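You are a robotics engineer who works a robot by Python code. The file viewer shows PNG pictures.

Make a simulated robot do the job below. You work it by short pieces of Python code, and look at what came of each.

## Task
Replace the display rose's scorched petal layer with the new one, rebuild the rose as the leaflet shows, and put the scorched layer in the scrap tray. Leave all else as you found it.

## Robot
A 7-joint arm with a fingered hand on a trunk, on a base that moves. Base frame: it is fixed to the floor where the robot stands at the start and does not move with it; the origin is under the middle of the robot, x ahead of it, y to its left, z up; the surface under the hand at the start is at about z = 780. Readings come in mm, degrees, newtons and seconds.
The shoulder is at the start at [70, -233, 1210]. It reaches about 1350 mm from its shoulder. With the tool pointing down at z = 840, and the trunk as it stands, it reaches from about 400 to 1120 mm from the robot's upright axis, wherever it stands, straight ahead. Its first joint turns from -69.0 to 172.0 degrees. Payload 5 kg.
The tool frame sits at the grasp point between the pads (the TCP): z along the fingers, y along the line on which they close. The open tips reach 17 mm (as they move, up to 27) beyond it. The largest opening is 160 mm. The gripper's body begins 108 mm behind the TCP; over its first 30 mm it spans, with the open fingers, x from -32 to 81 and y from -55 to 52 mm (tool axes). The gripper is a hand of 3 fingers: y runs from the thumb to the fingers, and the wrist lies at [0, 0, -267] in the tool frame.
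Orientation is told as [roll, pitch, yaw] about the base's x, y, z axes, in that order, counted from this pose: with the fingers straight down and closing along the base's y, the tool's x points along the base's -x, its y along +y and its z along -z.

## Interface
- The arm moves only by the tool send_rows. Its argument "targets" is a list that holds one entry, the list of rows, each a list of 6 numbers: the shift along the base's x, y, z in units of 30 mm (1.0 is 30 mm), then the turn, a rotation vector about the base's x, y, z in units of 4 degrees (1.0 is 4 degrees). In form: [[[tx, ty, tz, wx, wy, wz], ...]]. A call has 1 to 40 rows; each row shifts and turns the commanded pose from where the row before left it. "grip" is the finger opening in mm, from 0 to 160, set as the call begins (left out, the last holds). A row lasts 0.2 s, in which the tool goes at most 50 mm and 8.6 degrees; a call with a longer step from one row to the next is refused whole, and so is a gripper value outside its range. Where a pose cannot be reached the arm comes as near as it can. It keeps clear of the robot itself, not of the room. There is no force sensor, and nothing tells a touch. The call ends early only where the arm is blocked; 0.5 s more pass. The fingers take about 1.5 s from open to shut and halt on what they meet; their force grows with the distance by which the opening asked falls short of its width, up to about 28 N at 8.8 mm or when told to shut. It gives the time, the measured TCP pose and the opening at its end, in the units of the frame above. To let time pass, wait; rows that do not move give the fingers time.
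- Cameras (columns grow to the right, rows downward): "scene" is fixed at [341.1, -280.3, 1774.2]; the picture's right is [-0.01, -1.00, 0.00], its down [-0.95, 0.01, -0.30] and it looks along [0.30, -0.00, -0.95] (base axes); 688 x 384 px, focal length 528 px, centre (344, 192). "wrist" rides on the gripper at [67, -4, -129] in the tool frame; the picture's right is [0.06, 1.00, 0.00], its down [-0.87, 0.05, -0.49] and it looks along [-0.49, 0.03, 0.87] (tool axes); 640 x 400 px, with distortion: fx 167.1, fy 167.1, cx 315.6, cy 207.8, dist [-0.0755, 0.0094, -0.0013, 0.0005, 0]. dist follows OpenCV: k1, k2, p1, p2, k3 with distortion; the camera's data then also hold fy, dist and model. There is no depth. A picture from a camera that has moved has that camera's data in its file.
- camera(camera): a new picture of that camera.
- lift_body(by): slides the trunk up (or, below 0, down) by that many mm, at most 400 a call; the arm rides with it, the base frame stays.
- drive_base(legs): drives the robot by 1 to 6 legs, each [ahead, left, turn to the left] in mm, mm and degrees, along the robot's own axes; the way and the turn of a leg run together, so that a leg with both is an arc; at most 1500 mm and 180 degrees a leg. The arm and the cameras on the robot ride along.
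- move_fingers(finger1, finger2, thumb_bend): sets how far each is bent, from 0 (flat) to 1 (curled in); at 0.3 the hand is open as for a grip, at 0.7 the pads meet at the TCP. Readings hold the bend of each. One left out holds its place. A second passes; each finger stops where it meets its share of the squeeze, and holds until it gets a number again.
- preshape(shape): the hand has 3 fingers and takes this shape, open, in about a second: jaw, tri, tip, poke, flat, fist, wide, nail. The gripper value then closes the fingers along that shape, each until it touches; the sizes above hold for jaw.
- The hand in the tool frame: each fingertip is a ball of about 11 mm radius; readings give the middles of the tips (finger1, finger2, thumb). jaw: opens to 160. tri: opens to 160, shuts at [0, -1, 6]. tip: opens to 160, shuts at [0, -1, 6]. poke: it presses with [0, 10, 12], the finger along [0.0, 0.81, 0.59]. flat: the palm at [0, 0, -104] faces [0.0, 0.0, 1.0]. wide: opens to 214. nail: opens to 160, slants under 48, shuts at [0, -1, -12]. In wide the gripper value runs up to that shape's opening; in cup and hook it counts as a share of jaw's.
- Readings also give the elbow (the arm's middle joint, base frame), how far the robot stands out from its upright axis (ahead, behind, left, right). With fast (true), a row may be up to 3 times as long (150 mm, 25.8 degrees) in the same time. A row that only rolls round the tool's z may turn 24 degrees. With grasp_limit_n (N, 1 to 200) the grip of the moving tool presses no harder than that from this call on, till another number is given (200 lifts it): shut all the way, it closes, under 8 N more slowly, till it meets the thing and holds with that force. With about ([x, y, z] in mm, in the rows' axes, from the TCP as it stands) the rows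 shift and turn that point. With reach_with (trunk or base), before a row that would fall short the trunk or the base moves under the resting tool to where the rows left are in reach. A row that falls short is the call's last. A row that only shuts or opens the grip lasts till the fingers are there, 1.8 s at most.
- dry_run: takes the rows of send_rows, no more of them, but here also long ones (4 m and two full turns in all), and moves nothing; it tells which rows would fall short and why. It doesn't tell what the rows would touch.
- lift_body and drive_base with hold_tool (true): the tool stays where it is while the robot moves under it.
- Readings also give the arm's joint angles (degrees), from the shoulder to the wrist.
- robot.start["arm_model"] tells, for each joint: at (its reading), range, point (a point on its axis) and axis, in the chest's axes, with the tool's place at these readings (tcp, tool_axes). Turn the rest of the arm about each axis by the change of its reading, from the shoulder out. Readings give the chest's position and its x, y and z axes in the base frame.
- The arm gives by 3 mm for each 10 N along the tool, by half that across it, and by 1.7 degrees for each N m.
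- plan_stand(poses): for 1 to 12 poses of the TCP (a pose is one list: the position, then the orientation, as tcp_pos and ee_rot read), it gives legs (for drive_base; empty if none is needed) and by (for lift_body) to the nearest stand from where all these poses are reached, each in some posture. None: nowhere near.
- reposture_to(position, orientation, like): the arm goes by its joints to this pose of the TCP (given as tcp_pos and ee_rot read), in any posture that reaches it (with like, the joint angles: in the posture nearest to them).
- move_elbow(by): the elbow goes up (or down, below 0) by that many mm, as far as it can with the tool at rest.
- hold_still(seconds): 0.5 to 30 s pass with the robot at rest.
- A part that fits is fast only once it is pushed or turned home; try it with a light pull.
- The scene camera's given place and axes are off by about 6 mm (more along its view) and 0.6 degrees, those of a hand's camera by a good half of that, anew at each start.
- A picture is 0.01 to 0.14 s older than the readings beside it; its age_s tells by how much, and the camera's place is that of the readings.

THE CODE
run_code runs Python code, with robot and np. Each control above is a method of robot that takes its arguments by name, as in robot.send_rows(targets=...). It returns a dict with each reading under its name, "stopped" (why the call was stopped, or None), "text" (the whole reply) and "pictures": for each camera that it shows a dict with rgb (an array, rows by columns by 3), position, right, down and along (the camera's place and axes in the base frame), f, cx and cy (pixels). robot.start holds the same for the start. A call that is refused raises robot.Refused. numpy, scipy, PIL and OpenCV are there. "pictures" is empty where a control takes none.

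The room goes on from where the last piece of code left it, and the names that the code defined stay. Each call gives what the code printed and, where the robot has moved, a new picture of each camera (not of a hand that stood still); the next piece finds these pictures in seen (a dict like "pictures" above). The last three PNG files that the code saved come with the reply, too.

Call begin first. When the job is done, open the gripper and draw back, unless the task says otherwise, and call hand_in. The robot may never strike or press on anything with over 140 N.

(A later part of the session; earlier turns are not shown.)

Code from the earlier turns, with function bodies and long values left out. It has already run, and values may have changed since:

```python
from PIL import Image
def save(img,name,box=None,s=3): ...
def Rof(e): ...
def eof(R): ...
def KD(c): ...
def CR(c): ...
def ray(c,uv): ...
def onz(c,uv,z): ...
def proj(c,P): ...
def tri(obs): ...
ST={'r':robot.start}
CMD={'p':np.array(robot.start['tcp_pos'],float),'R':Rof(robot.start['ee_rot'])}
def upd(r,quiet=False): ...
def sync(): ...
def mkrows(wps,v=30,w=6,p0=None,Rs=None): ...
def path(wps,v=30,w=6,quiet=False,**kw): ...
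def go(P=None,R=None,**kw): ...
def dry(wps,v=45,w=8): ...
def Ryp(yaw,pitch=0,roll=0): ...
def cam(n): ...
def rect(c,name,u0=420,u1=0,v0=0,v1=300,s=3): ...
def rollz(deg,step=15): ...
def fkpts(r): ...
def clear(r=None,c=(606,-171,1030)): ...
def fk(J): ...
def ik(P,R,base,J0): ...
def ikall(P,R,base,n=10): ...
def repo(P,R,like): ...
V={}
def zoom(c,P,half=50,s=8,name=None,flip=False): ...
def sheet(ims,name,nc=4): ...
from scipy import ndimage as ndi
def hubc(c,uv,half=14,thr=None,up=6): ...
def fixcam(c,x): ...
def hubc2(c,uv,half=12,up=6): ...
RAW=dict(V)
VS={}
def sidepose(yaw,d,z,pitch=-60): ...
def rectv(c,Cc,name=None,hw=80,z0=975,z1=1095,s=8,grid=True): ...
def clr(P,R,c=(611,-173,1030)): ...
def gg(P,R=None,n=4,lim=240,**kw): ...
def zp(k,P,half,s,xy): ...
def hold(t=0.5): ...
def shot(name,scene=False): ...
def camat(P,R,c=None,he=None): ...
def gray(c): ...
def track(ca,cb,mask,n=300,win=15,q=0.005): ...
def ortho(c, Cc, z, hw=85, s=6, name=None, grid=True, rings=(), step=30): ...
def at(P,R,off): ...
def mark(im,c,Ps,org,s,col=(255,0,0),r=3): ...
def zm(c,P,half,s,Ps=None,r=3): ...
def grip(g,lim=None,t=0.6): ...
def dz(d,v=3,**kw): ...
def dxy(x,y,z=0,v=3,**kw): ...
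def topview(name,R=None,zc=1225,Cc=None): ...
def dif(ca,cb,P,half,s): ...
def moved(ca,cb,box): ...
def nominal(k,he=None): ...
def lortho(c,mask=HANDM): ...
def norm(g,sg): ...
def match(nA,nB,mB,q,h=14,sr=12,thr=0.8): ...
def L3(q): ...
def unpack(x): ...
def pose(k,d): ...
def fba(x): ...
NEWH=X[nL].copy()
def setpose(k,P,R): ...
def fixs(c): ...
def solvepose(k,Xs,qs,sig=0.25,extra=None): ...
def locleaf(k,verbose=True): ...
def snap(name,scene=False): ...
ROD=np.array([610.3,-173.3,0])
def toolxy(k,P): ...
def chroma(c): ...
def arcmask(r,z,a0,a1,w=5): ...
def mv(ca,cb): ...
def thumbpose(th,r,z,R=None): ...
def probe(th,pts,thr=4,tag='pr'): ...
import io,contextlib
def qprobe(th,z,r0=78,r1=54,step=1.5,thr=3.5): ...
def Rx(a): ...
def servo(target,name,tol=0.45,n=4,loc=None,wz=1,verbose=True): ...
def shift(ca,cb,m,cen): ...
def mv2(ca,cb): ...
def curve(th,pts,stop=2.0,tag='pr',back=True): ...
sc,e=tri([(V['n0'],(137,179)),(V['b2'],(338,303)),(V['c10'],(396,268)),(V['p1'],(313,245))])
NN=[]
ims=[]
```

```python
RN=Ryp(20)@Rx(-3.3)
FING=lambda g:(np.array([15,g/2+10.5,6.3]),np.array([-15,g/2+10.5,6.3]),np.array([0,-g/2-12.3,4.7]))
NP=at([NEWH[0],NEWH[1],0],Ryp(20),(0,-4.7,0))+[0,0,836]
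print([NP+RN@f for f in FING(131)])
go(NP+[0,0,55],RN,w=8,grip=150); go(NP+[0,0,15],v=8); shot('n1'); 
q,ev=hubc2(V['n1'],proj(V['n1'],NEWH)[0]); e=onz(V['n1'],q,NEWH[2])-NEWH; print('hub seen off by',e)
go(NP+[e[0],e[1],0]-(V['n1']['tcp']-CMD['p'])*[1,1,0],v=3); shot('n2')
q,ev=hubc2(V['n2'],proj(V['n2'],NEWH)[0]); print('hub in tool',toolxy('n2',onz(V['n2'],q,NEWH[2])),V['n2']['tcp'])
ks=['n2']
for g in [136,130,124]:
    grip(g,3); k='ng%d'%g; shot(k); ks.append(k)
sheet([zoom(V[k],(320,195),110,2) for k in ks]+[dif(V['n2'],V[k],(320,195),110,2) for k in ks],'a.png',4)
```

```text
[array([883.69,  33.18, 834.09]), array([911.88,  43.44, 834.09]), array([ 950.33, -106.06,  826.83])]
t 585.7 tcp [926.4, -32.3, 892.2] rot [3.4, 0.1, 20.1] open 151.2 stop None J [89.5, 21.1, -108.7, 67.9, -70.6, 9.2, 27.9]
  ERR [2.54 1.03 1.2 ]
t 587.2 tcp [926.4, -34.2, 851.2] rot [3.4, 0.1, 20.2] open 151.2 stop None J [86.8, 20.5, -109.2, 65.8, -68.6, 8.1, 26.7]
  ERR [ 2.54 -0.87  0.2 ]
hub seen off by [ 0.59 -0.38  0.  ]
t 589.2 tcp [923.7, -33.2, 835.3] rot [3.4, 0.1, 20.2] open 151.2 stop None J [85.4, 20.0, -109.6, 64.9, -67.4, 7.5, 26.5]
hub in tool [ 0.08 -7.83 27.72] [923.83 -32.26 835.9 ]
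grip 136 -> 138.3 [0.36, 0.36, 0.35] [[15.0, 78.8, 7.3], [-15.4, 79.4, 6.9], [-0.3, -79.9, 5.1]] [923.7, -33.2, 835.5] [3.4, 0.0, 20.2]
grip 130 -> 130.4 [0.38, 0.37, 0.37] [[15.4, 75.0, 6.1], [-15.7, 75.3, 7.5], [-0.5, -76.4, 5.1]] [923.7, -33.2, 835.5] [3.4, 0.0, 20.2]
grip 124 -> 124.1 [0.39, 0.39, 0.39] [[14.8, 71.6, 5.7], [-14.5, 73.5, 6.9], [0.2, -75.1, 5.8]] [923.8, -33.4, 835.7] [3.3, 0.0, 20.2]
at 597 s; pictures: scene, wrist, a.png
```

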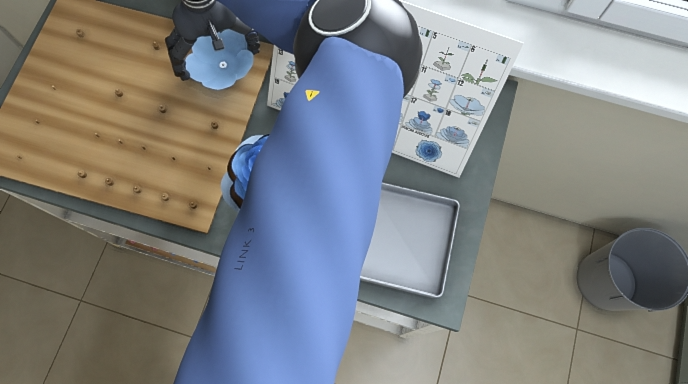

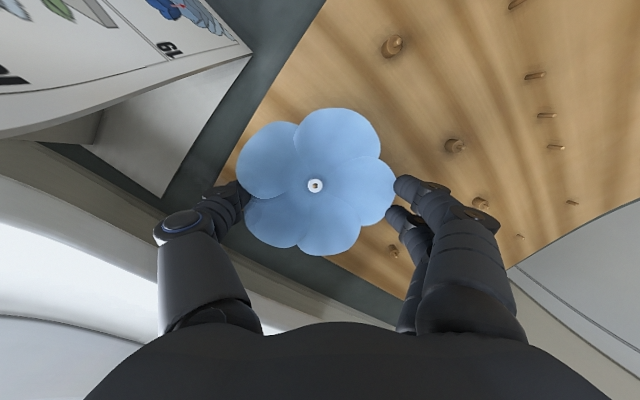

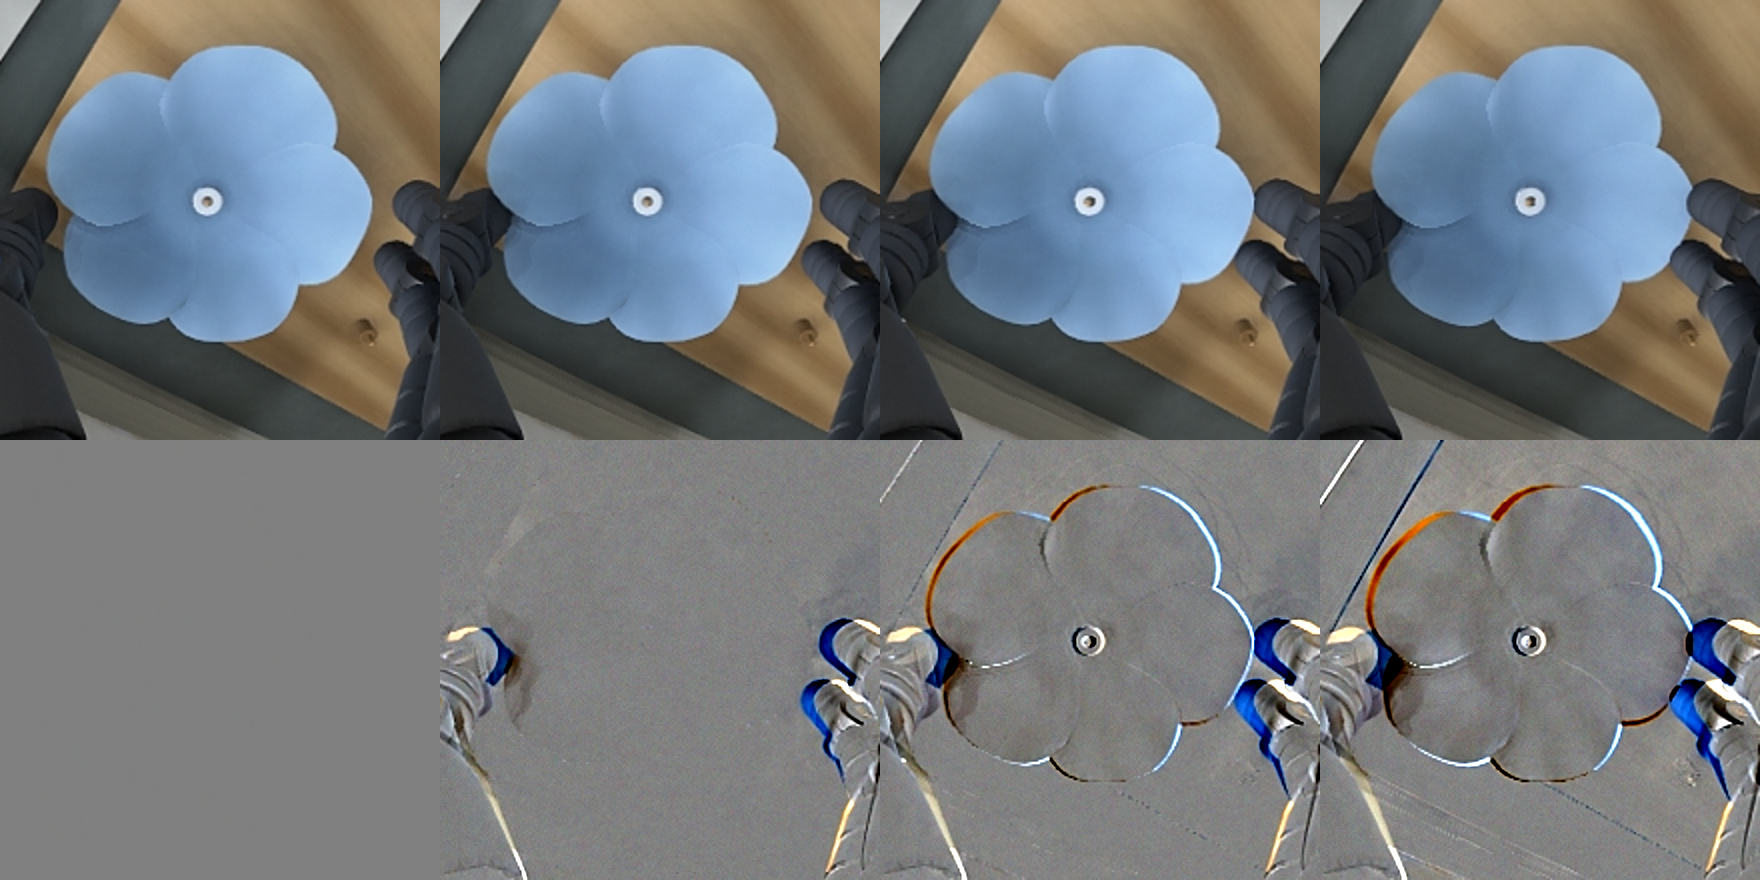

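```python
go(CMD['p']-RN[:,1]*[1,1,0]*2.5,v=1); shot('n3',True); ks=['n3']
for g in [119,114,108]:
    r=grip(g,3); k='ng%d'%g; shot(k,True); ks.append(k)
    f=np.array(r['fingertips'])
    if f[:2,1].mean()-f[2,1]-22.8>g+3: break
sheet([zoom(V[k],(320,195),110,2) for k in ks]+[dif(V['n3'],V[k],(320,195),110,2) for k in ks],'a.png',len(ks))
```

```text
t 597.9 tcp [925.3, -34.6, 836.2] rot [3.3, 0.0, 20.2] open 124.0 stop None J [85.4, 20.0, -109.6, 64.8, -67.4, 7.6, 26.3]
  ERR [2.6  0.56 0.2 ]
grip 119 -> 121.4 [0.4, 0.4, 0.4] [[14.7, 70.2, 7.3], [-14.3, 70.1, 7.2], [0.1, -72.7, 5.7]] [925.3, -34.9, 836.3] [3.3, -0.1, 20.1]
grip 114 -> 121.4 [0.4, 0.4, 0.4] [[14.7, 70.2, 7.3], [-14.3, 70.1, 7.2], [0.1, -72.7, 5.7]] [925.3, -34.9, 836.4] [3.3, -0.1, 20.1]
at 602 s; pictures: scene, wrist, a.png
```

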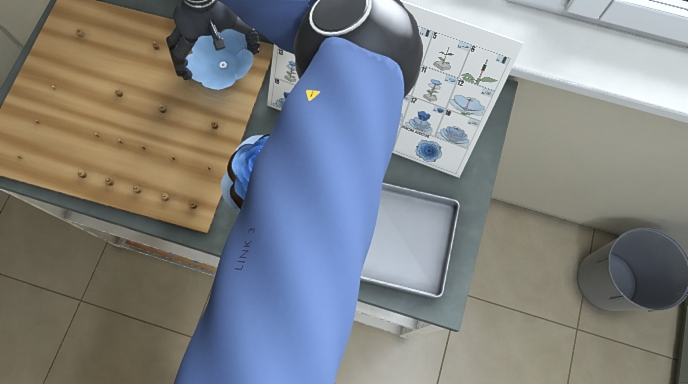

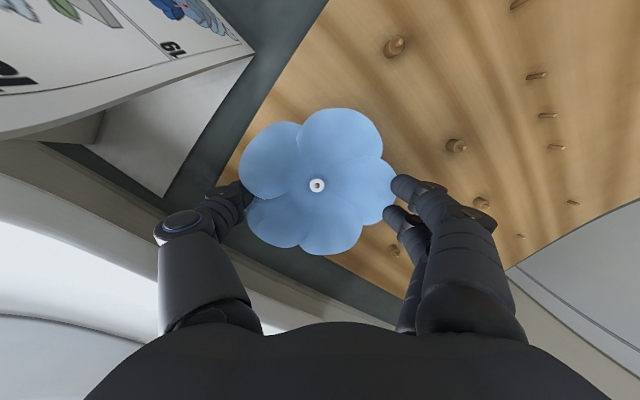

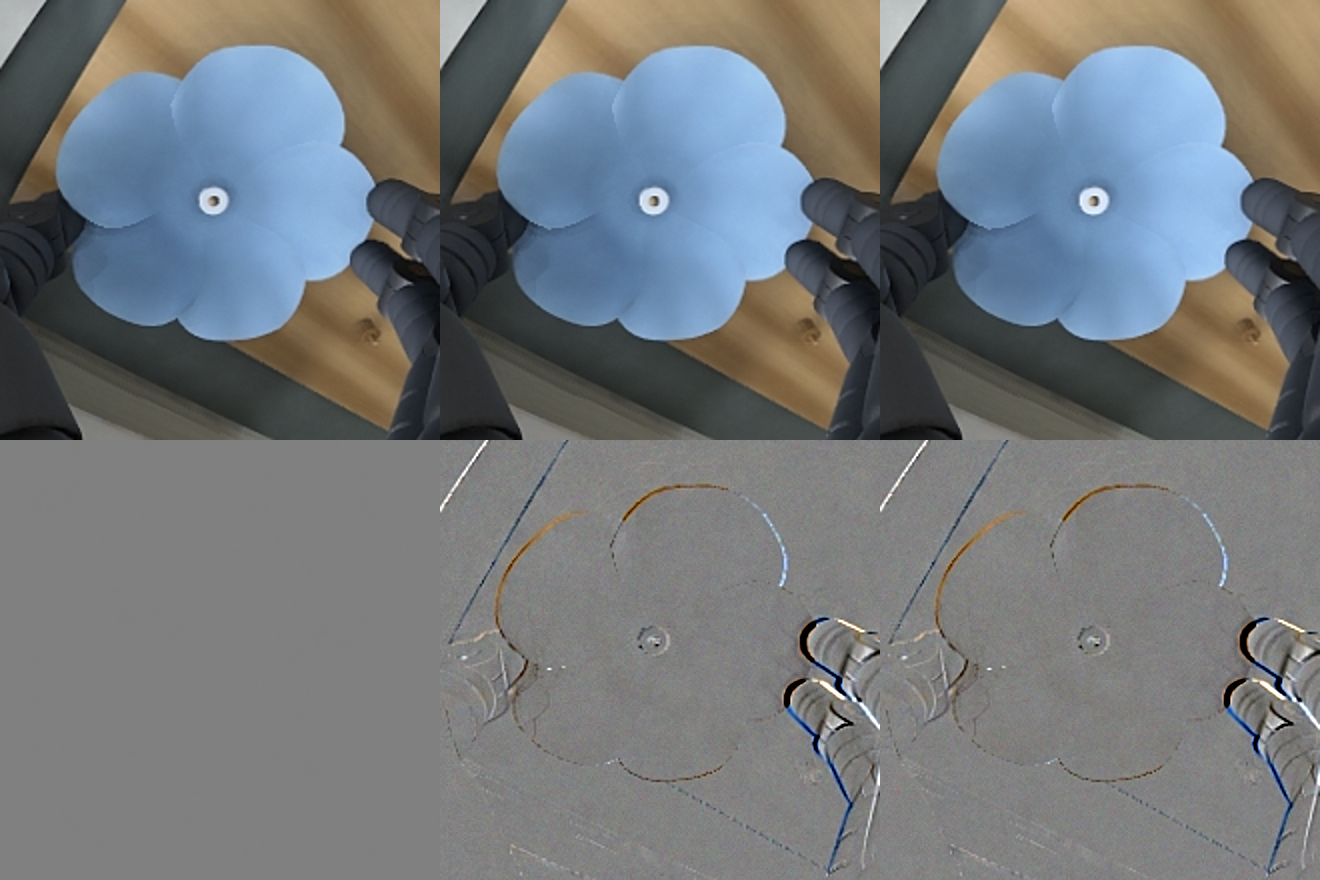

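```python
dz(4,v=1); shot('nl1',True); print(ST['r']['opening'],ST['r']['fingertips'])
hold(3); shot('nl2',True); print(ST['r']['opening'],ST['r']['fingertips'])
ks=['ng114','nl1','nl2']
sheet([zoom(V[k],(320,195),110,2) for k in ks]+[dif(V['ng114'],V['nl1'],(320,195),110,2),dif(V['nl1'],V['nl2'],(320,195),110,2),dif(VS['ng114'],VS['nl1'],(220,58),55,4)],'a.png',3)
```

```text
t 603.4 tcp [925.3, -34.6, 838.9] rot [3.4, 0.1, 20.2] open 116.9 stop None J [85.6, 20.1, -109.5, 64.9, -67.6, 7.7, 26.3]
  ERR [ 2.6   0.56 -1.1 ]
115.4 [[15.7, 66.8, 6.0], [-15.4, 67.9, 6.8], [-0.7, -70.8, 5.1]]
114.4 [[15.7, 66.8, 6.0], [-15.4, 67.9, 6.8], [-0.2, -69.5, 4.9]]
at 608 s; pictures: scene, wrist, a.png
```

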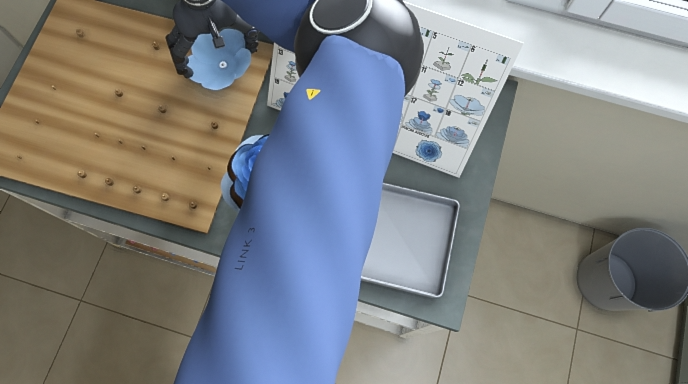

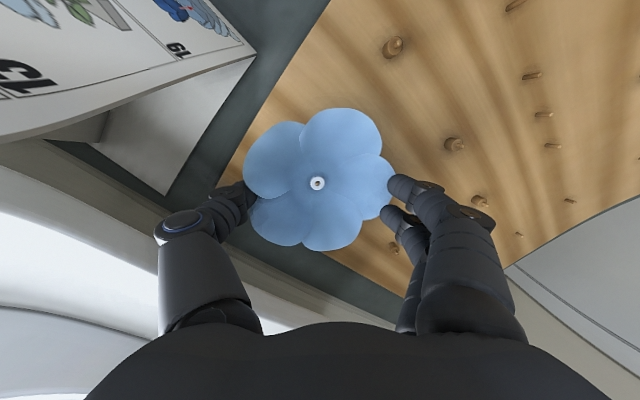

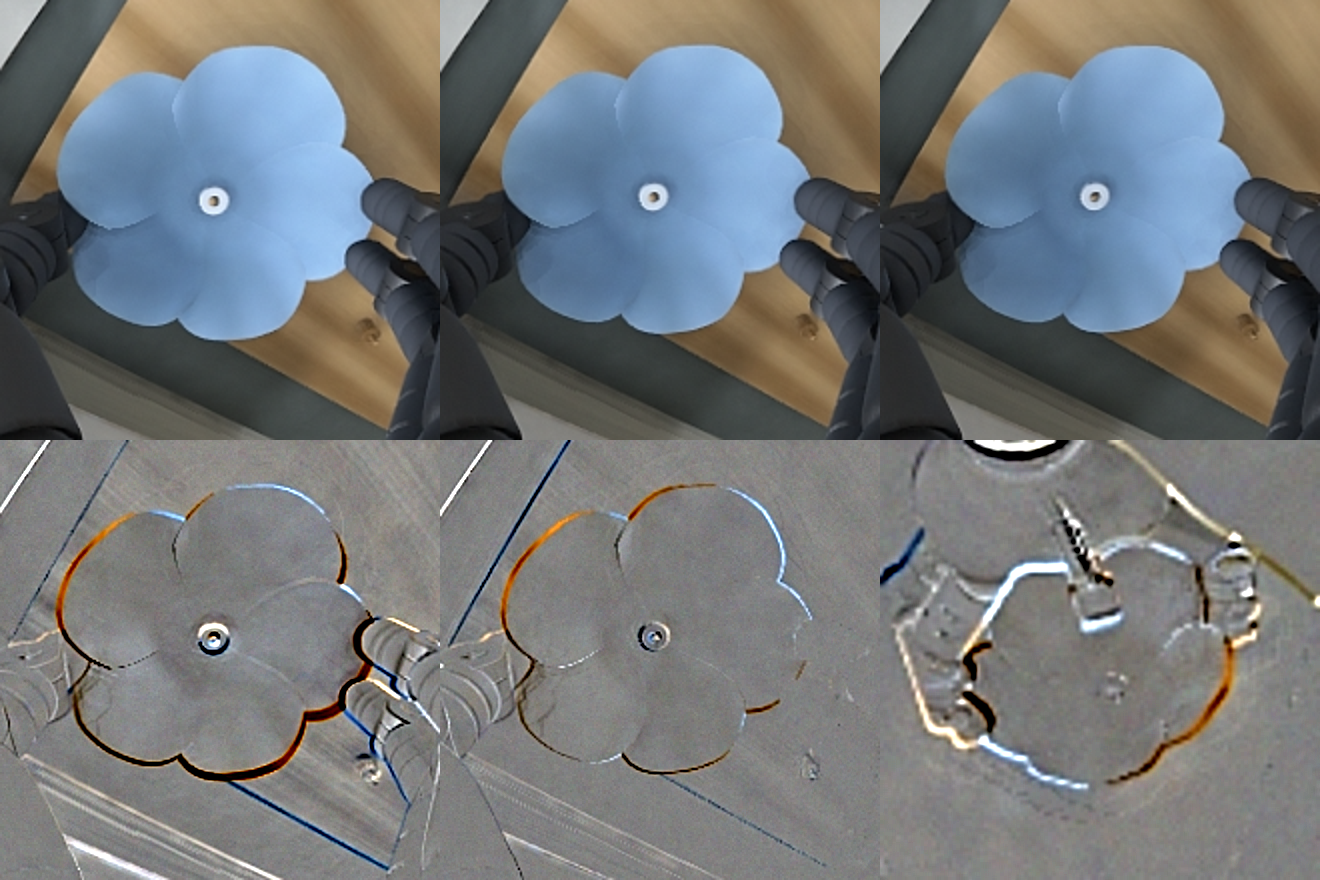

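```python
dz(-3,v=1); grip(156,200); hold(1)
RN=Ryp(20)
def outline_mask(c):
    a=c['rgb'].astype(int); m=(a[...,2]-a[...,0]>35)&(a[...,2]>120); m[:, :225]=0; m[:,410:]=0; m[270:]=0
    lab,n=ndi.label(m); m=ndi.binary_fill_holes(lab==1+np.argmax(ndi.sum(m,lab,range(1,n+1))))
    e=ndi.binary_dilation(m,iterations=3)&~ndi.binary_erosion(m,iterations=3)
    e[165:,:275]=0; e[160:,365:]=0
    return e
def wshift(ca,cb):
    m=outline_mask(ca); yy,xx=np.nonzero(m); p=shift(ca,cb,m,(xx.mean(),yy.mean())); return np.array([-p[1]/1.45,-p[0]/1.45,p[2]]).round(2)
def touchscan(side,z,Cc,R,g0=156,g1=96,off=14):
    # side=+1: the fingers come in alone, -1: the thumb
    P=at([Cc[0],Cc[1],0],R,(0,-5+side*off,0))+[0,0,z+(6.3 if side>0 else 4.7)]
    with contextlib.redirect_stdout(io.StringIO()):
        go(P,R,v=3); shot('ts0'); c=V['ts0']; q,ev=hubc2(c,proj(c,NEWH)[0]); h=toolxy('ts0',onz(c,q,NEWH[2])); log=[]
        for g in range(g0-4,g1,-4):
            r=grip(g,3,0.5); snap('ts'); s=wshift(V['ts0'],V['ts']); f=np.array(r['fingertips'])
            d=(g/2+10.5-h[1]) if side>0 else (g/2+12.3+h[1]); log.append('d %.1f %s'%(d,s))
            if np.hypot(*s[:2])>0.5: break
        grip(g0,200)
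    print('side',side,'z %.1f'%(c['tcp'][2]-(6.3 if side>0 else 4.7)),'hx %.1f'%h[0],log[-3:])
go(NP+[0,0,2],RN,v=2)
for z in [833,828,823,818]: touchscan(1,z,NEWH,RN,off=6)
```

```text
t 609.2 tcp [925.4, -35.5, 836.8] rot [3.4, 0.0, 20.2] open 114.2 stop None J [85.4, 20.1, -109.5, 64.7, -67.5, 7.6, 26.1]
  ERR [ 2.7  -0.34 -0.2 ]
grip 156 -> 154.7 [0.31, 0.31, 0.32] [[15.0, 88.3, 6.1], [-15.3, 88.0, 6.0], [-0.2, -90.2, 5.6]] [925.4, -35.6, 836.8] [3.4, 0.0, 20.2]
t 612.6 tcp [926.4, -33.5, 837.1] rot [0.1, 0.1, 20.1] open 154.7 stop None J [85.9, 18.9, -110.4, 65.1, -68.5, 5.2, 27.7]
  ERR [ 2.54 -0.17 -0.9 ]
side 1 z 833.6 hx 1.2 ['d 76.7 [ 0.02 -0.04  0.01]', 'd 74.7 [-0.28  0.02 -0.25]', 'd 72.7 [-0.9   0.31 -0.66]']
side 1 z 827.7 hx 1.7 ['d 75.6 [ 0.03  0.03 -0.01]', 'd 73.6 [-0.27  0.14 -0.1 ]', 'd 71.6 [-0.49  0.32 -0.41]']
side 1 z 822.7 hx 1.6 ['d 74.9 [-0.05  0.07  0.01]', 'd 72.9 [-0.1   0.08  0.  ]', 'd 70.9 [-0.57  0.29  0.02]']
side 1 z 817.7 hx 2.2 ['d 73.2 [-0.05  0.07  0.02]', 'd 71.2 [-0.07  0.07  0.03]', 'd 69.2 [-0.49  0.25 -0.  ]']
at 666 s; pictures: scene, wrist
```

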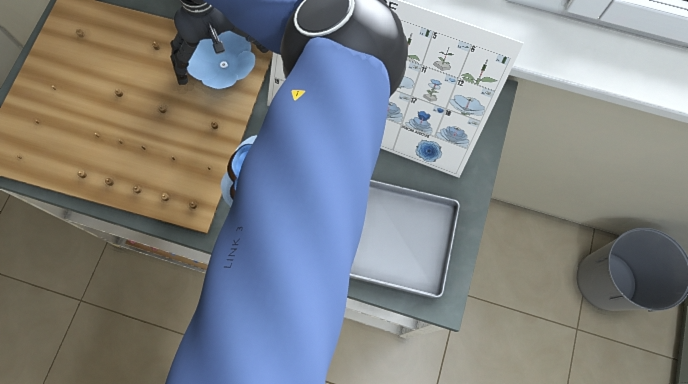

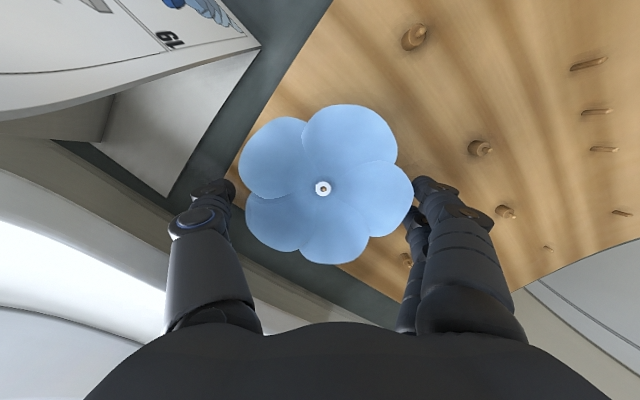

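```python
P=at([NEWH[0],NEWH[1],0],RN,(0,-2.5,0))+[0,0,826]
go(P-[2.5,0,0],RN,v=2); shot('q0',True); c=V['q0']; q,ev=hubc2(c,proj(c,NEWH)[0]); print('hub',toolxy('q0',onz(c,q,NEWH[2])),c['tcp']); ks=['q0']
for g in [124,119,114,109,104]:
    r=grip(g,3); k='qg%d'%g; shot(k,True); ks.append(k); print(wshift(V['q0'],V[k]))
    f=np.array(r['fingertips'])
    if f[:2,1].mean()-f[2,1]-22.8>g+3: break
ks=ks[-3:]
sheet([zoom(V[k],(320,195),110,2) for k in ks]+[dif(V['q0'],V[k],(320,195),110,2) for k in ks],'a.png',len(ks))
```

```text
t 667.2 tcp [924.0, -34.9, 825.4] rot [0.1, 0.1, 20.1] open 157.4 stop None J [85.1, 18.9, -110.4, 64.7, -68.0, 4.7, 27.3]
hub [-0.66 -3.13 18.55] [924.49 -34.43 826.31]
grip 124 -> 123.9 [0.39, 0.39, 0.39] [[15.3, 72.3, 7.1], [-15.3, 73.2, 6.8], [-0.6, -73.6, 5.2]] [924.0, -35.1, 825.4] [0.1, 0.1, 20.1]
[ 2.21  0.09 -0.36]
grip 119 -> 117.3 [0.41, 0.41, 0.4] [[14.6, 69.4, 6.1], [-15.0, 70.3, 6.5], [0.0, -70.2, 4.1]] [923.7, -34.8, 824.9] [0.1, 0.1, 20.1]
[ 1.73 -0.25 -0.01]
grip 114 -> 117.5 [0.41, 0.41, 0.4] [[15.2, 68.7, 5.9], [-15.3, 69.5, 6.3], [-0.1, -71.9, 5.4]] [924.4, -35.7, 826.6] [0.1, 0.1, 20.1]
[ 2.16 -0.2  -0.01]
at 675 s; pictures: scene, wrist, a.png
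```

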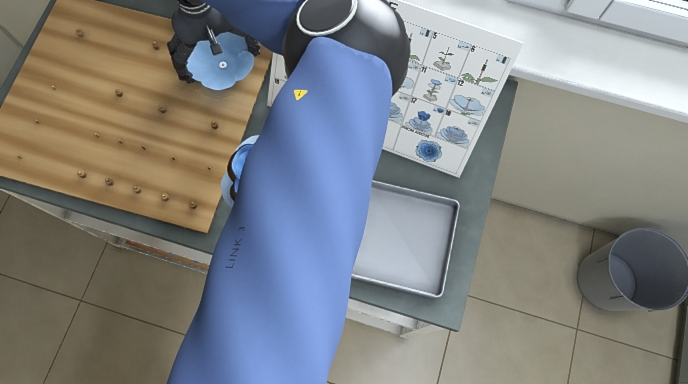

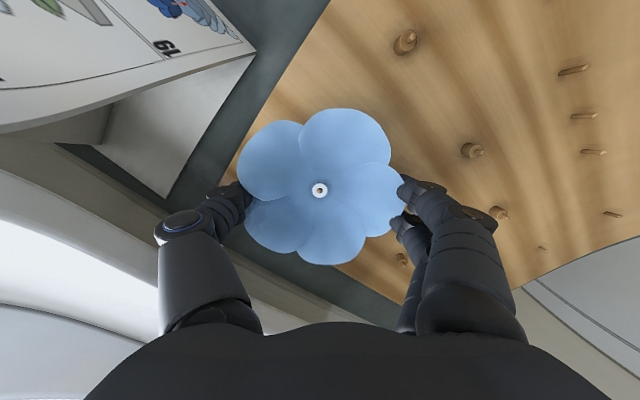

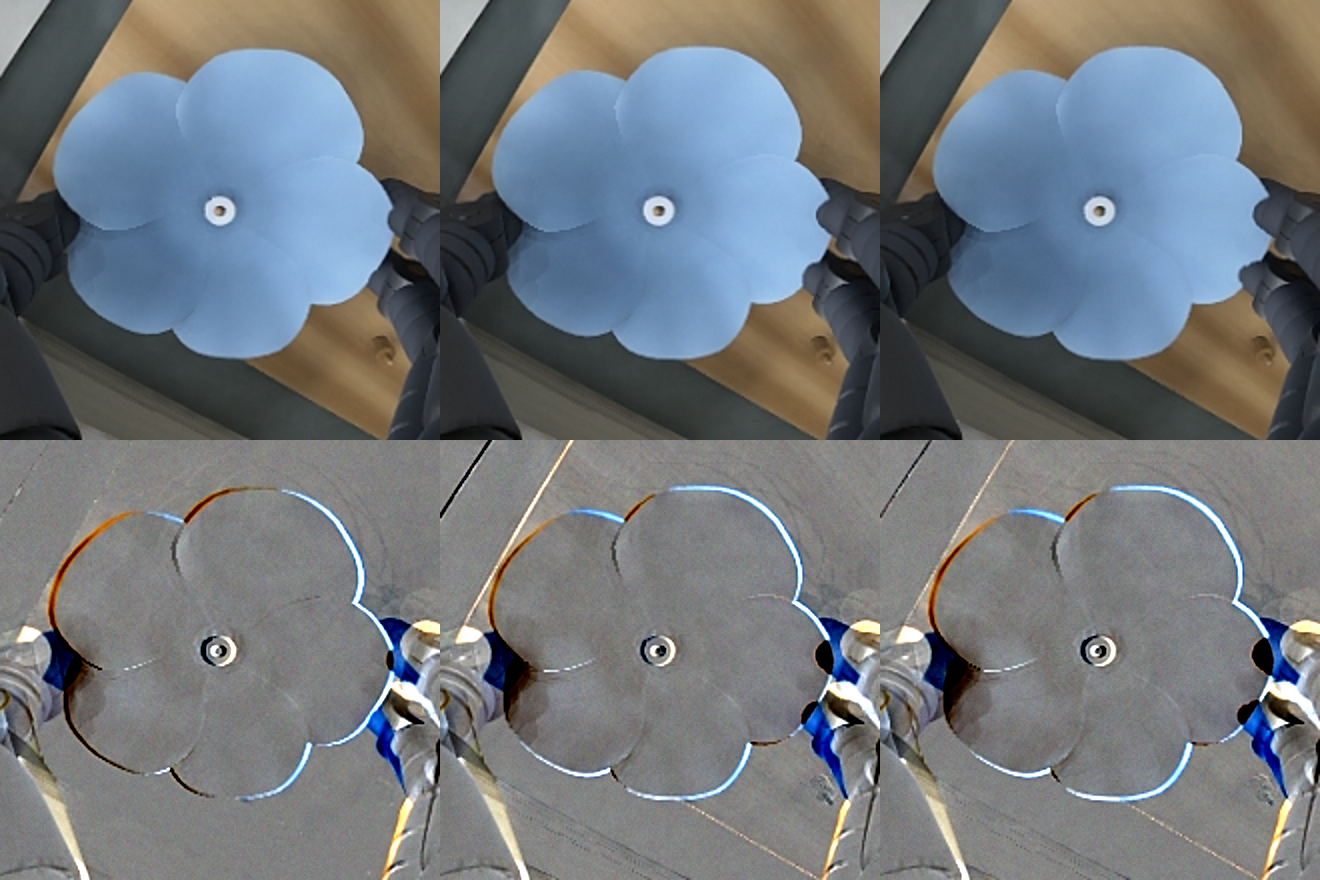

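```python
dz(4,v=1); shot('ql1',True); print(ST['r']['opening'],ST['r']['fingertips'],wshift(V['qg114'],V['ql1']))
hold(3); shot('ql2',True); print(ST['r']['opening'],ST['r']['fingertips'],wshift(V['ql1'],V['ql2']))
ks=['qg114','ql1','ql2']
sheet([zoom(V[k],(320,195),110,2) for k in ks]+[dif(V['qg114'],V['ql1'],(320,195),110,2),dif(V['ql1'],V['ql2'],(320,195),110,2),dif(VS['qg114'],VS['ql1'],(220,58),55,4)],'a.png',3)
sheet([zoom(V[k],(320,190),11,20) for k in ks],'b.png',3)
```

```text
t 676.2 tcp [923.9, -35.5, 829.6] rot [0.1, 0.1, 20.1] open 117.5 stop None J [85.2, 19.0, -110.2, 64.9, -68.3, 4.7, 27.4]
117.5 [[15.2, 68.7, 5.9], [-15.3, 69.5, 6.3], [-0.1, -71.9, 5.4]] [ 0.32 -0.53 -0.15]
117.5 [[15.2, 68.7, 5.9], [-15.3, 69.5, 6.3], [-0.1, -71.9, 5.4]] [ 0.05 -0.02 -0.01]
at 680 s; pictures: scene, wrist, a.png, b.png
```

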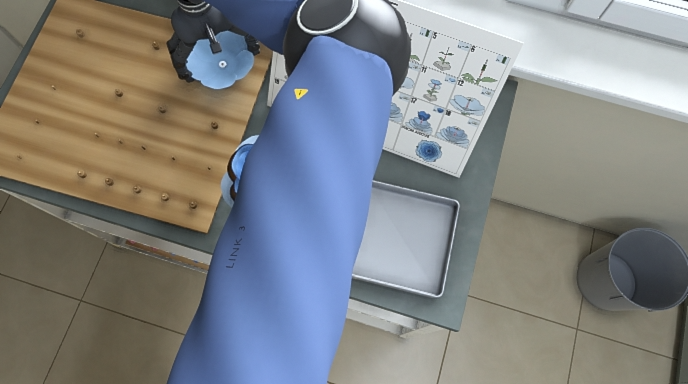

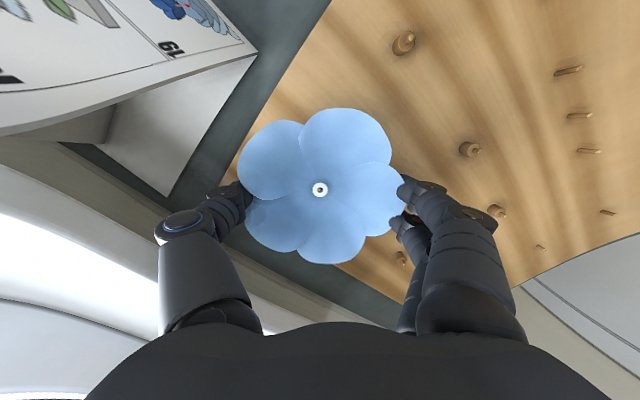

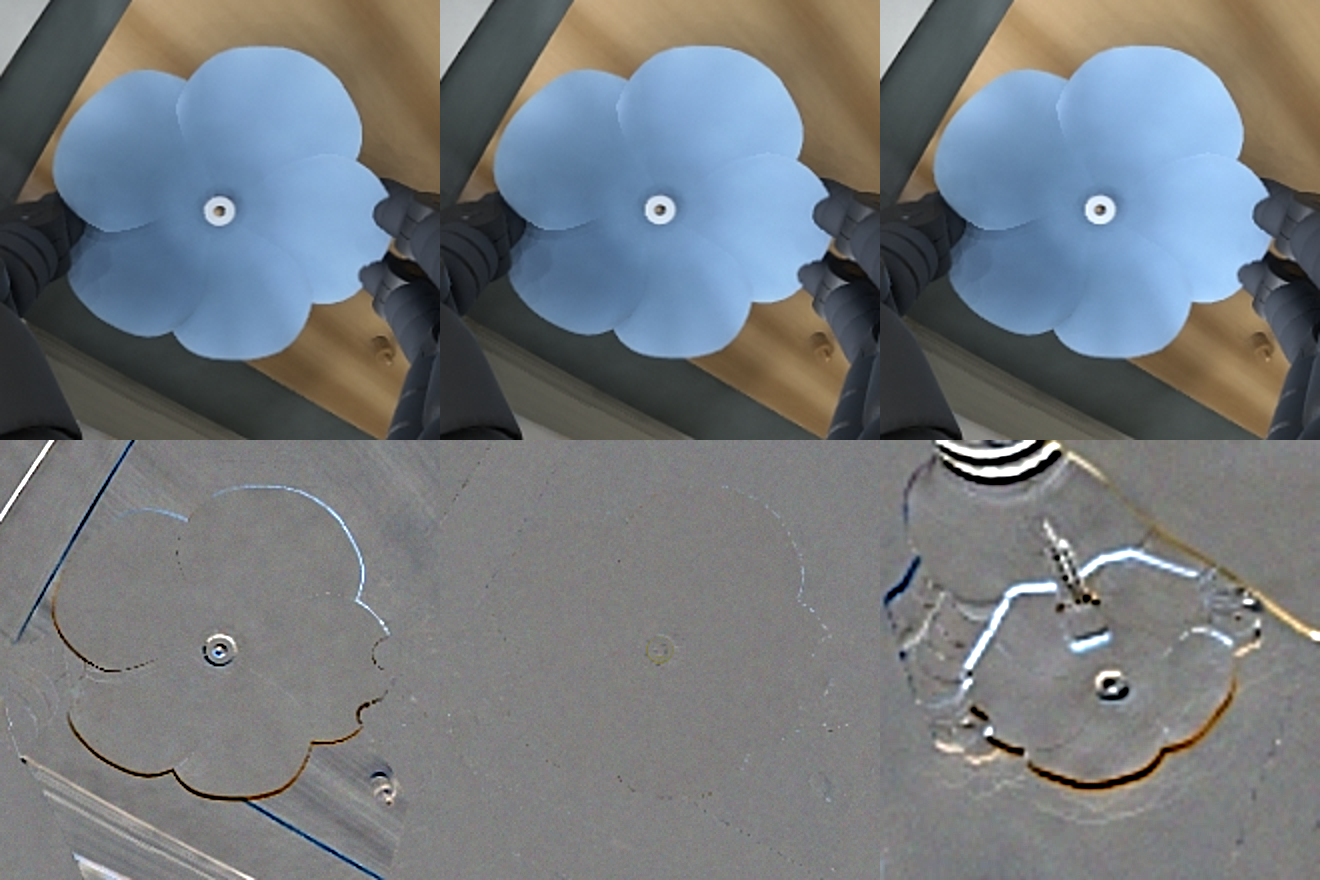

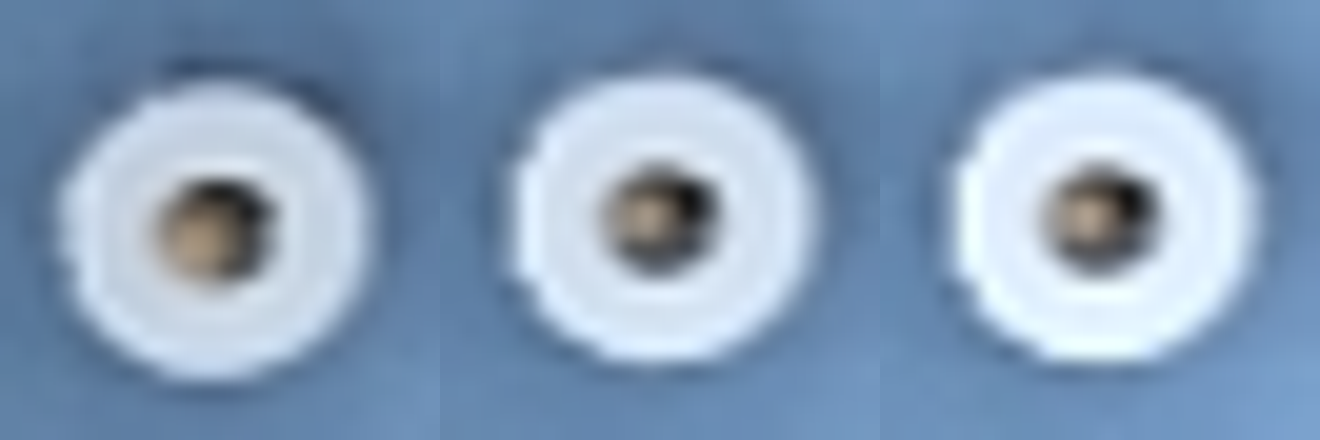

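```python
NEW_GRIP=dict(P=CMD['p']-[0,0,4],R=RN.copy())
dz(-4,v=1); grip(152,200); shot('q9',True); dz(70,v=8)
go((800,0,1130),Ryp(100),w=8); go(ROD+[0,0,1110],Ryp(190),w=8,grip=160)
topview('top5',Ryp(190)); locleaf('top5')
ortho(V['top5'],ROD,1012,95,6,'a.png',rings=(74,86))
```

```text
t 681.5 tcp [923.9, -35.5, 825.7] rot [0.1, 0.1, 20.2] open 117.1 stop None J [85.0, 18.8, -110.3, 64.5, -68.2, 4.7, 27.2]
grip 152 -> 150.3 [0.32, 0.32, 0.33] [[15.0, 86.1, 6.7], [-14.6, 86.6, 5.7], [0.2, -88.3, 4.7]] [923.9, -35.2, 825.4] [0.1, 0.1, 20.1]
t 686.4 tcp [924.5, -34.4, 896.2] rot [0.1, 0.0, 20.1] open 150.3 stop None J [90.2, 20.3, -109.9, 69.0, -71.3, 7.0, 29.6]
  ERR [2.39 0.99 0.2 ]
t 689.0 tcp [804.2, 0.4, 1128.1] rot [-0.1, 0.0, 99.9] open 150.3 stop None J [114.6, 24.5, -116.7, 97.0, -71.4, 19.8, -29.5]
  ERR [ 4.2  0.4 -1.9]
t 691.8 tcp [614.3, -173.1, 1111.4] rot [-0.4, 0.2, -169.9] open 159.6 stop None J [126.2, 46.6, -128.0, 126.7, -67.4, 13.1, -115.7]
  ERR [4.  0.2 1.4]
t 693.2 tcp [552.9, -191.6, 1095.1] rot [0.0, 0.1, -169.9] open 159.6 stop None J [127.1, 51.1, -129.3, 134.5, -68.3, 9.5, -112.8]
  ERR [4.65 1.2  1.44]
top5 n 25 tcp [ 551.09 -190.4  1094.44] rot [  -0.13   -0.06 -169.97] sd [0.35 0.37 0.39] rms 0.08
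at 694 s; pictures: scene, wrist, a.png
```

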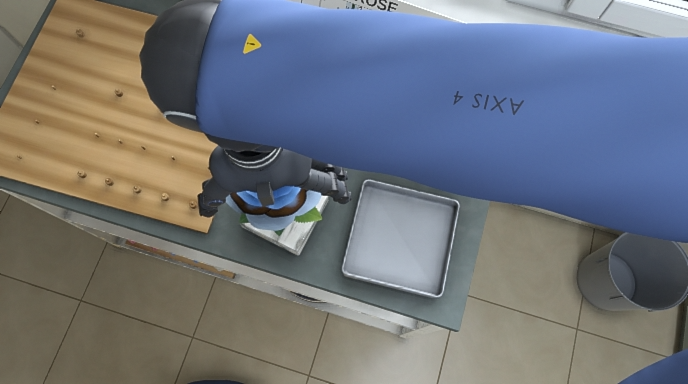

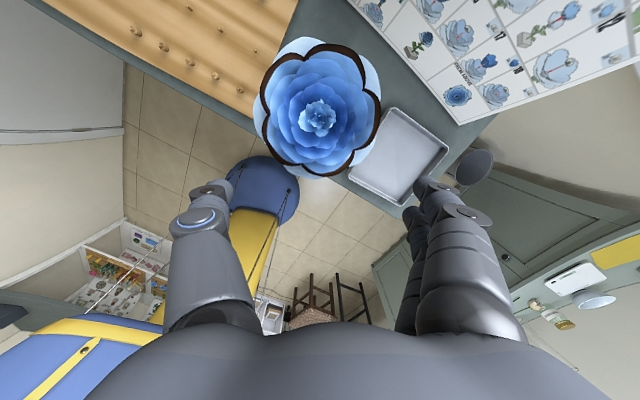

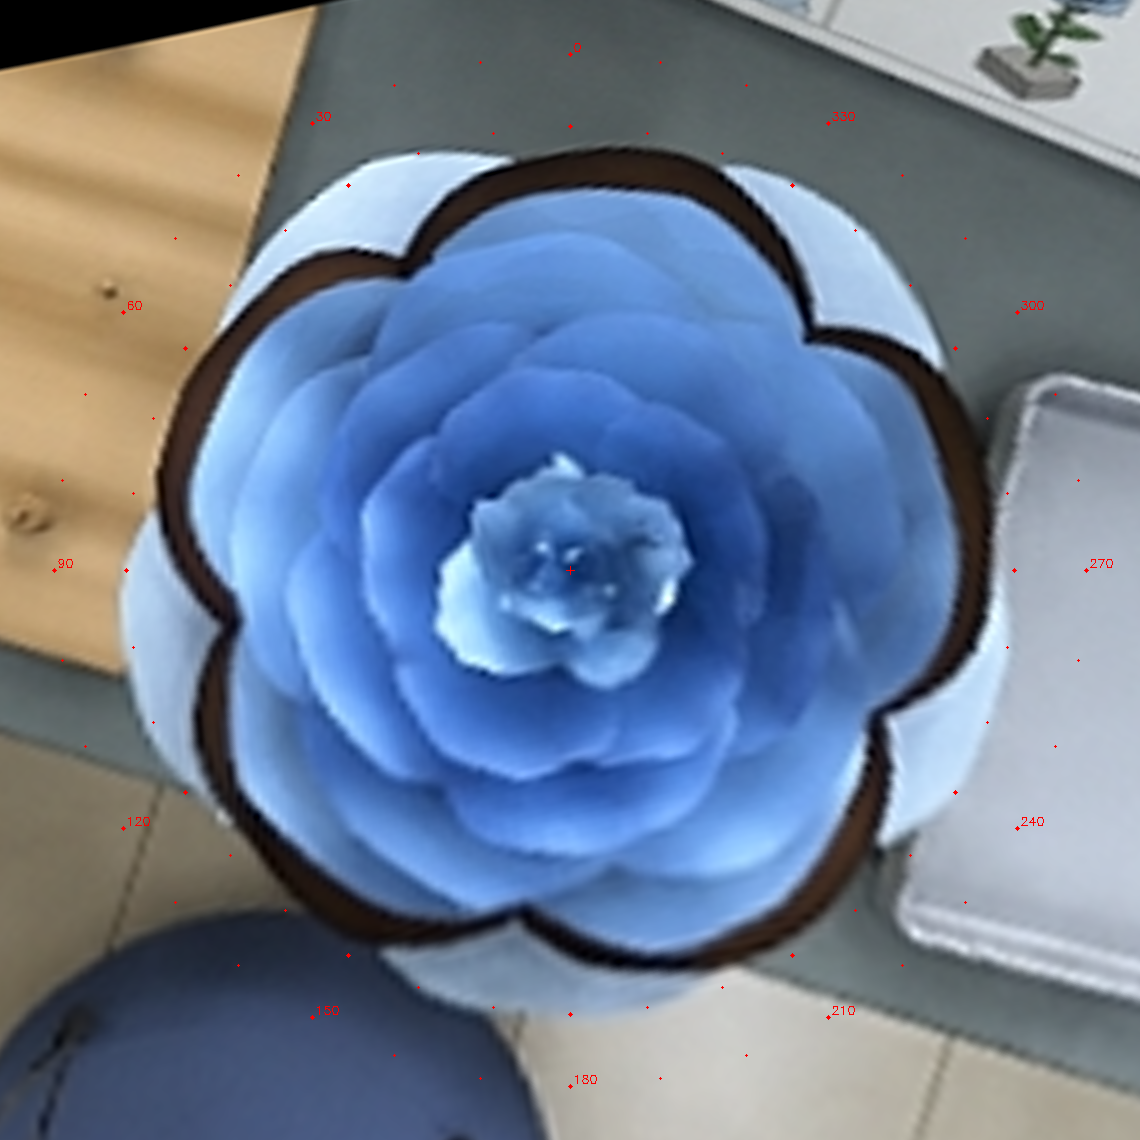

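```python
CMD['p']=CMD['p']+[3,0.5,0]
RG=Ryp(189); GP=at(ROD,RG,(0,-3,0))
go(GP+[0,0,1090],RG,grip=152); go(GP+[0,0,1030],v=10); go(GP+[0,0,1010],v=4); servo(GP+[0,0,1010],'v0',n=3)
grip(136); dz(1004.5-V['v0']['tcp'][2],v=2); shot('v1',True); locleaf('v1'); print(mv2(VS['v0'],VS['v1'])); ks=['v1']
for g in [124,119,114,109]:
    r=grip(g,4); k='vg%d'%g; shot(k,True); ks.append(k); print(mv2(VS['v1'],VS[k]))
    f=np.array(r['fingertips'])
    if f[:2,1].mean()-f[2,1]-22.8>g+3: break
ks=ks[-3:]
sheet([dif(VS['v1'],VS[k],(270,180),65,4) for k in ks]+[zoom(V[k],(322,205),104,5).resize((520,520)) for k in ks],'a.png',len(ks))
```

```text
t 694.8 tcp [610.3, -177.4, 1090.9] rot [-0.1, -0.1, -170.9] open 152.2 stop None J [125.0, 46.6, -129.2, 126.9, -66.6, 11.2, -114.7]
t 696.3 tcp [609.7, -177.2, 1030.2] rot [0.0, 0.0, -170.9] open 151.3 stop None J [116.6, 47.6, -126.8, 126.1, -66.7, 4.6, -115.5]
t 697.6 tcp [610.6, -177.2, 1010.4] rot [-0.1, 0.2, -170.9] open 151.3 stop None J [115.2, 47.1, -127.9, 125.5, -65.2, 2.9, -115.8]
v0 tcp [ 610.36 -176.45 1010.97] err [ 0.41  0.19 -0.97] it 2 rot [  -0.27    0.13 -170.91]
grip 136 -> 133.6 [0.36, 0.36, 0.37] [[14.7, 78.0, 6.3], [-14.6, 78.2, 6.1], [-0.5, -80.3, 5.1]] [610.9, -178.2, 1011.7] [-0.1, 0.2, -170.9]
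t 703.5 tcp [610.7, -178.2, 1003.9] rot [-0.1, 0.2, -170.9] open 133.6 stop None J [112.0, 48.5, -124.2, 125.2, -67.7, 1.7, -116.4]
v1 n 28 tcp [ 610.6  -175.81 1004.14] rot [  -0.24    0.11 -170.97] sd [0.27 0.26 0.32] rms 0.08
{'L3': array([ 0.2,  0.5, -0. ]), 'L2': array([0.1, 0.9, 0.2])}
grip 124 -> 128.3 [0.39, 0.38, 0.38] [[15.3, 72.0, 6.8], [-15.2, 73.7, 7.6], [-0.8, -74.9, 4.4]] [610.5, -177.9, 1004.0] [-0.1, 0.2, -170.9]
{'L3': array([ 0.1, -0.4,  0.4]), 'L2': array([ 0.1, -0.9, -0.6])}
grip 119 -> 120.9 [0.4, 0.39, 0.4] [[15.4, 70.0, 6.8], [-15.1, 70.9, 5.7], [-0.4, -71.2, 4.5]] [610.6, -178.4, 1004.1] [-0.1, 0.2, -170.9]
{'L3': array([-0.4, -1.6,  3.3]), 'L2': array([-0.4, -2.1,  1.2])}
grip 114 -> 118.9 [0.41, 0.4, 0.4] [[13.6, 68.9, 6.9], [-15.8, 70.7, 6.0], [0.0, -70.8, 5.3]] [610.5, -178.7, 1004.1] [0.0, 0.2, -170.9]
{'L3': array([-0.5, -1.8,  3. ]), 'L2': array([-0.6, -2.3,  0.8])}
at 710 s; pictures: scene, wrist, a.png
```

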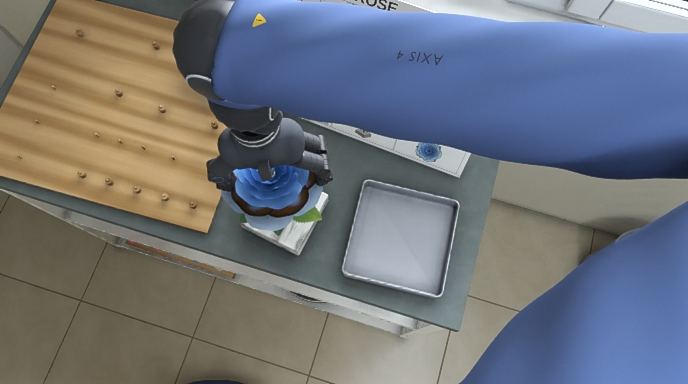

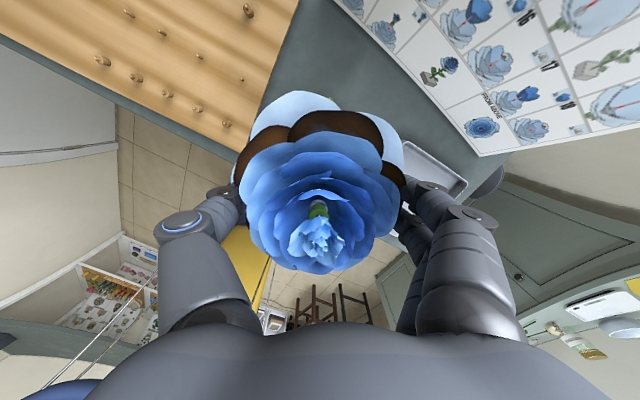

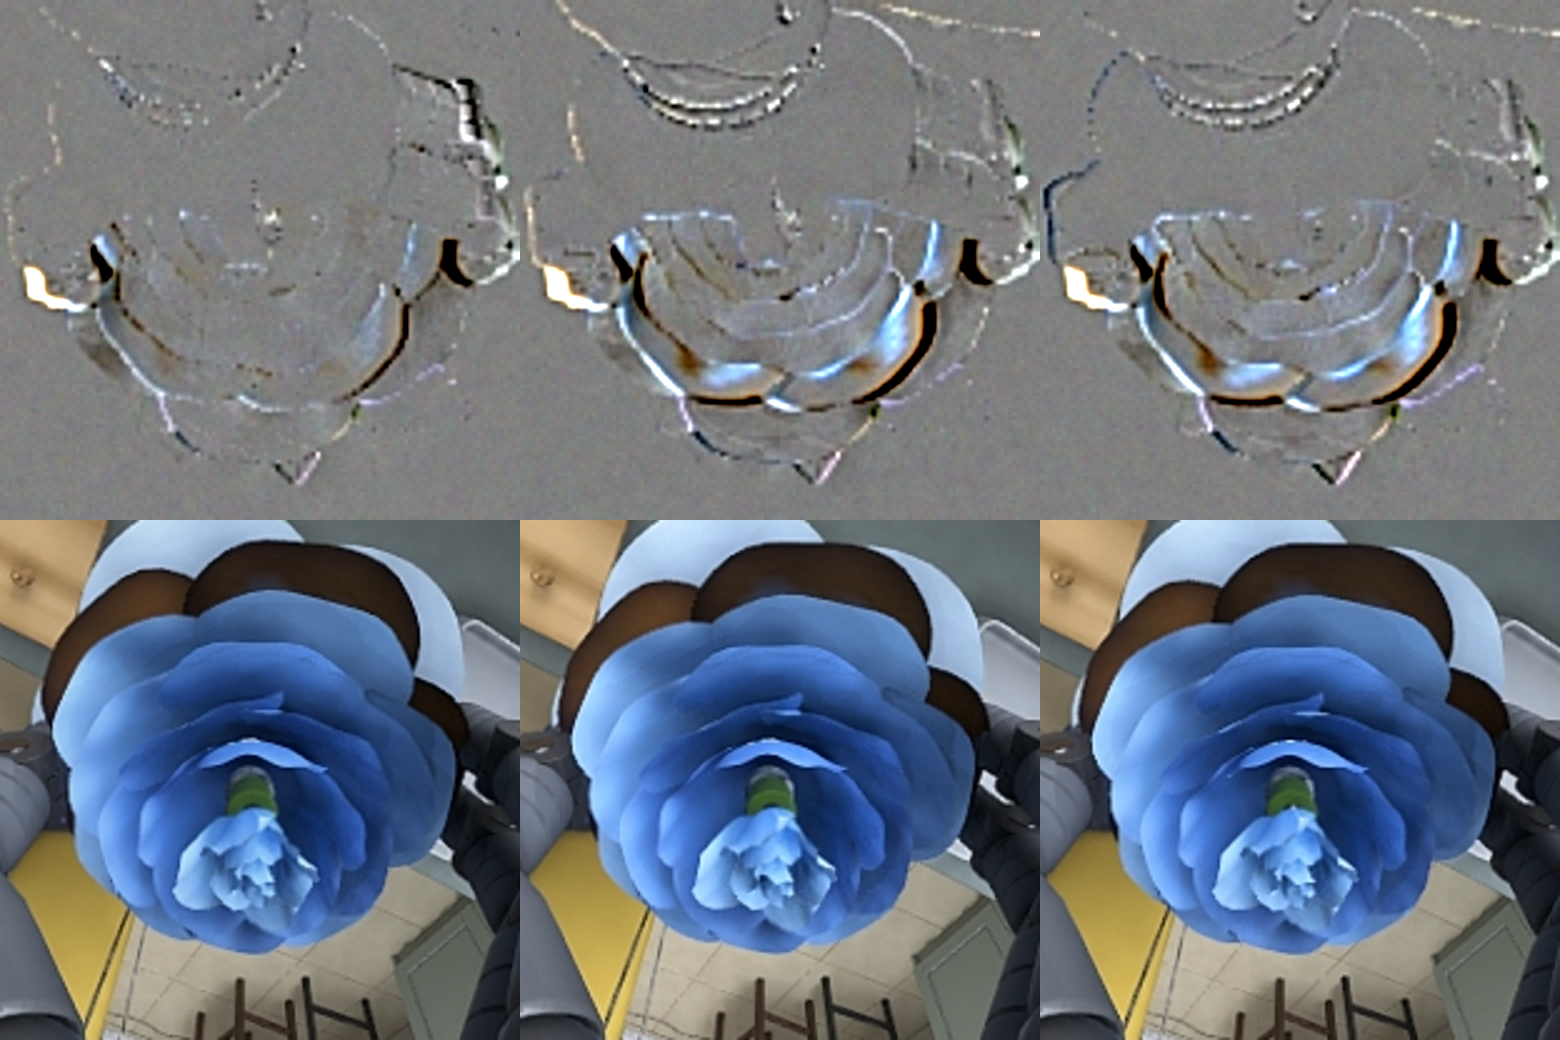

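```python
locleaf('vg114')
dz(5,v=1); shot('vl1',True); locleaf('vl1'); print(ST['r']['opening'],ST['r']['fingertips'],mv2(VS['vg114'],VS['vl1']))
sheet([dif(VS['vg114'],VS['vl1'],(270,180),65,4),dif(V['vg114'],V['vl1'],(322,205),104,5).resize((520,520))]+[zoom(V[k],(322,205),104,5).resize((520,520)) for k in ['vg114','vl1']],'a.png',2)
```

```text
vg114 n 28 tcp [ 610.64 -176.05 1004.63] rot [  -0.19    0.1  -170.96] sd [0.27 0.26 0.32] rms 0.07
t 711.6 tcp [611.4, -177.5, 1010.0] rot [0.0, 0.2, -170.9] open 115.4 stop None J [112.4, 48.6, -124.0, 125.3, -68.1, 2.1, -116.4]
vl1 n 30 tcp [ 610.71 -176.42 1009.25] rot [  -0.21    0.12 -170.95] sd [0.26 0.25 0.31] rms 0.08
115.3 [[15.4, 67.6, 5.3], [-15.4, 67.7, 5.8], [-0.1, -70.5, 5.0]] {'L3': array([-1.6, -1.8, -1.9]), 'L2': array([-2. , -2.3, -2.1])}
at 712 s; pictures: scene, wrist, a.png
```

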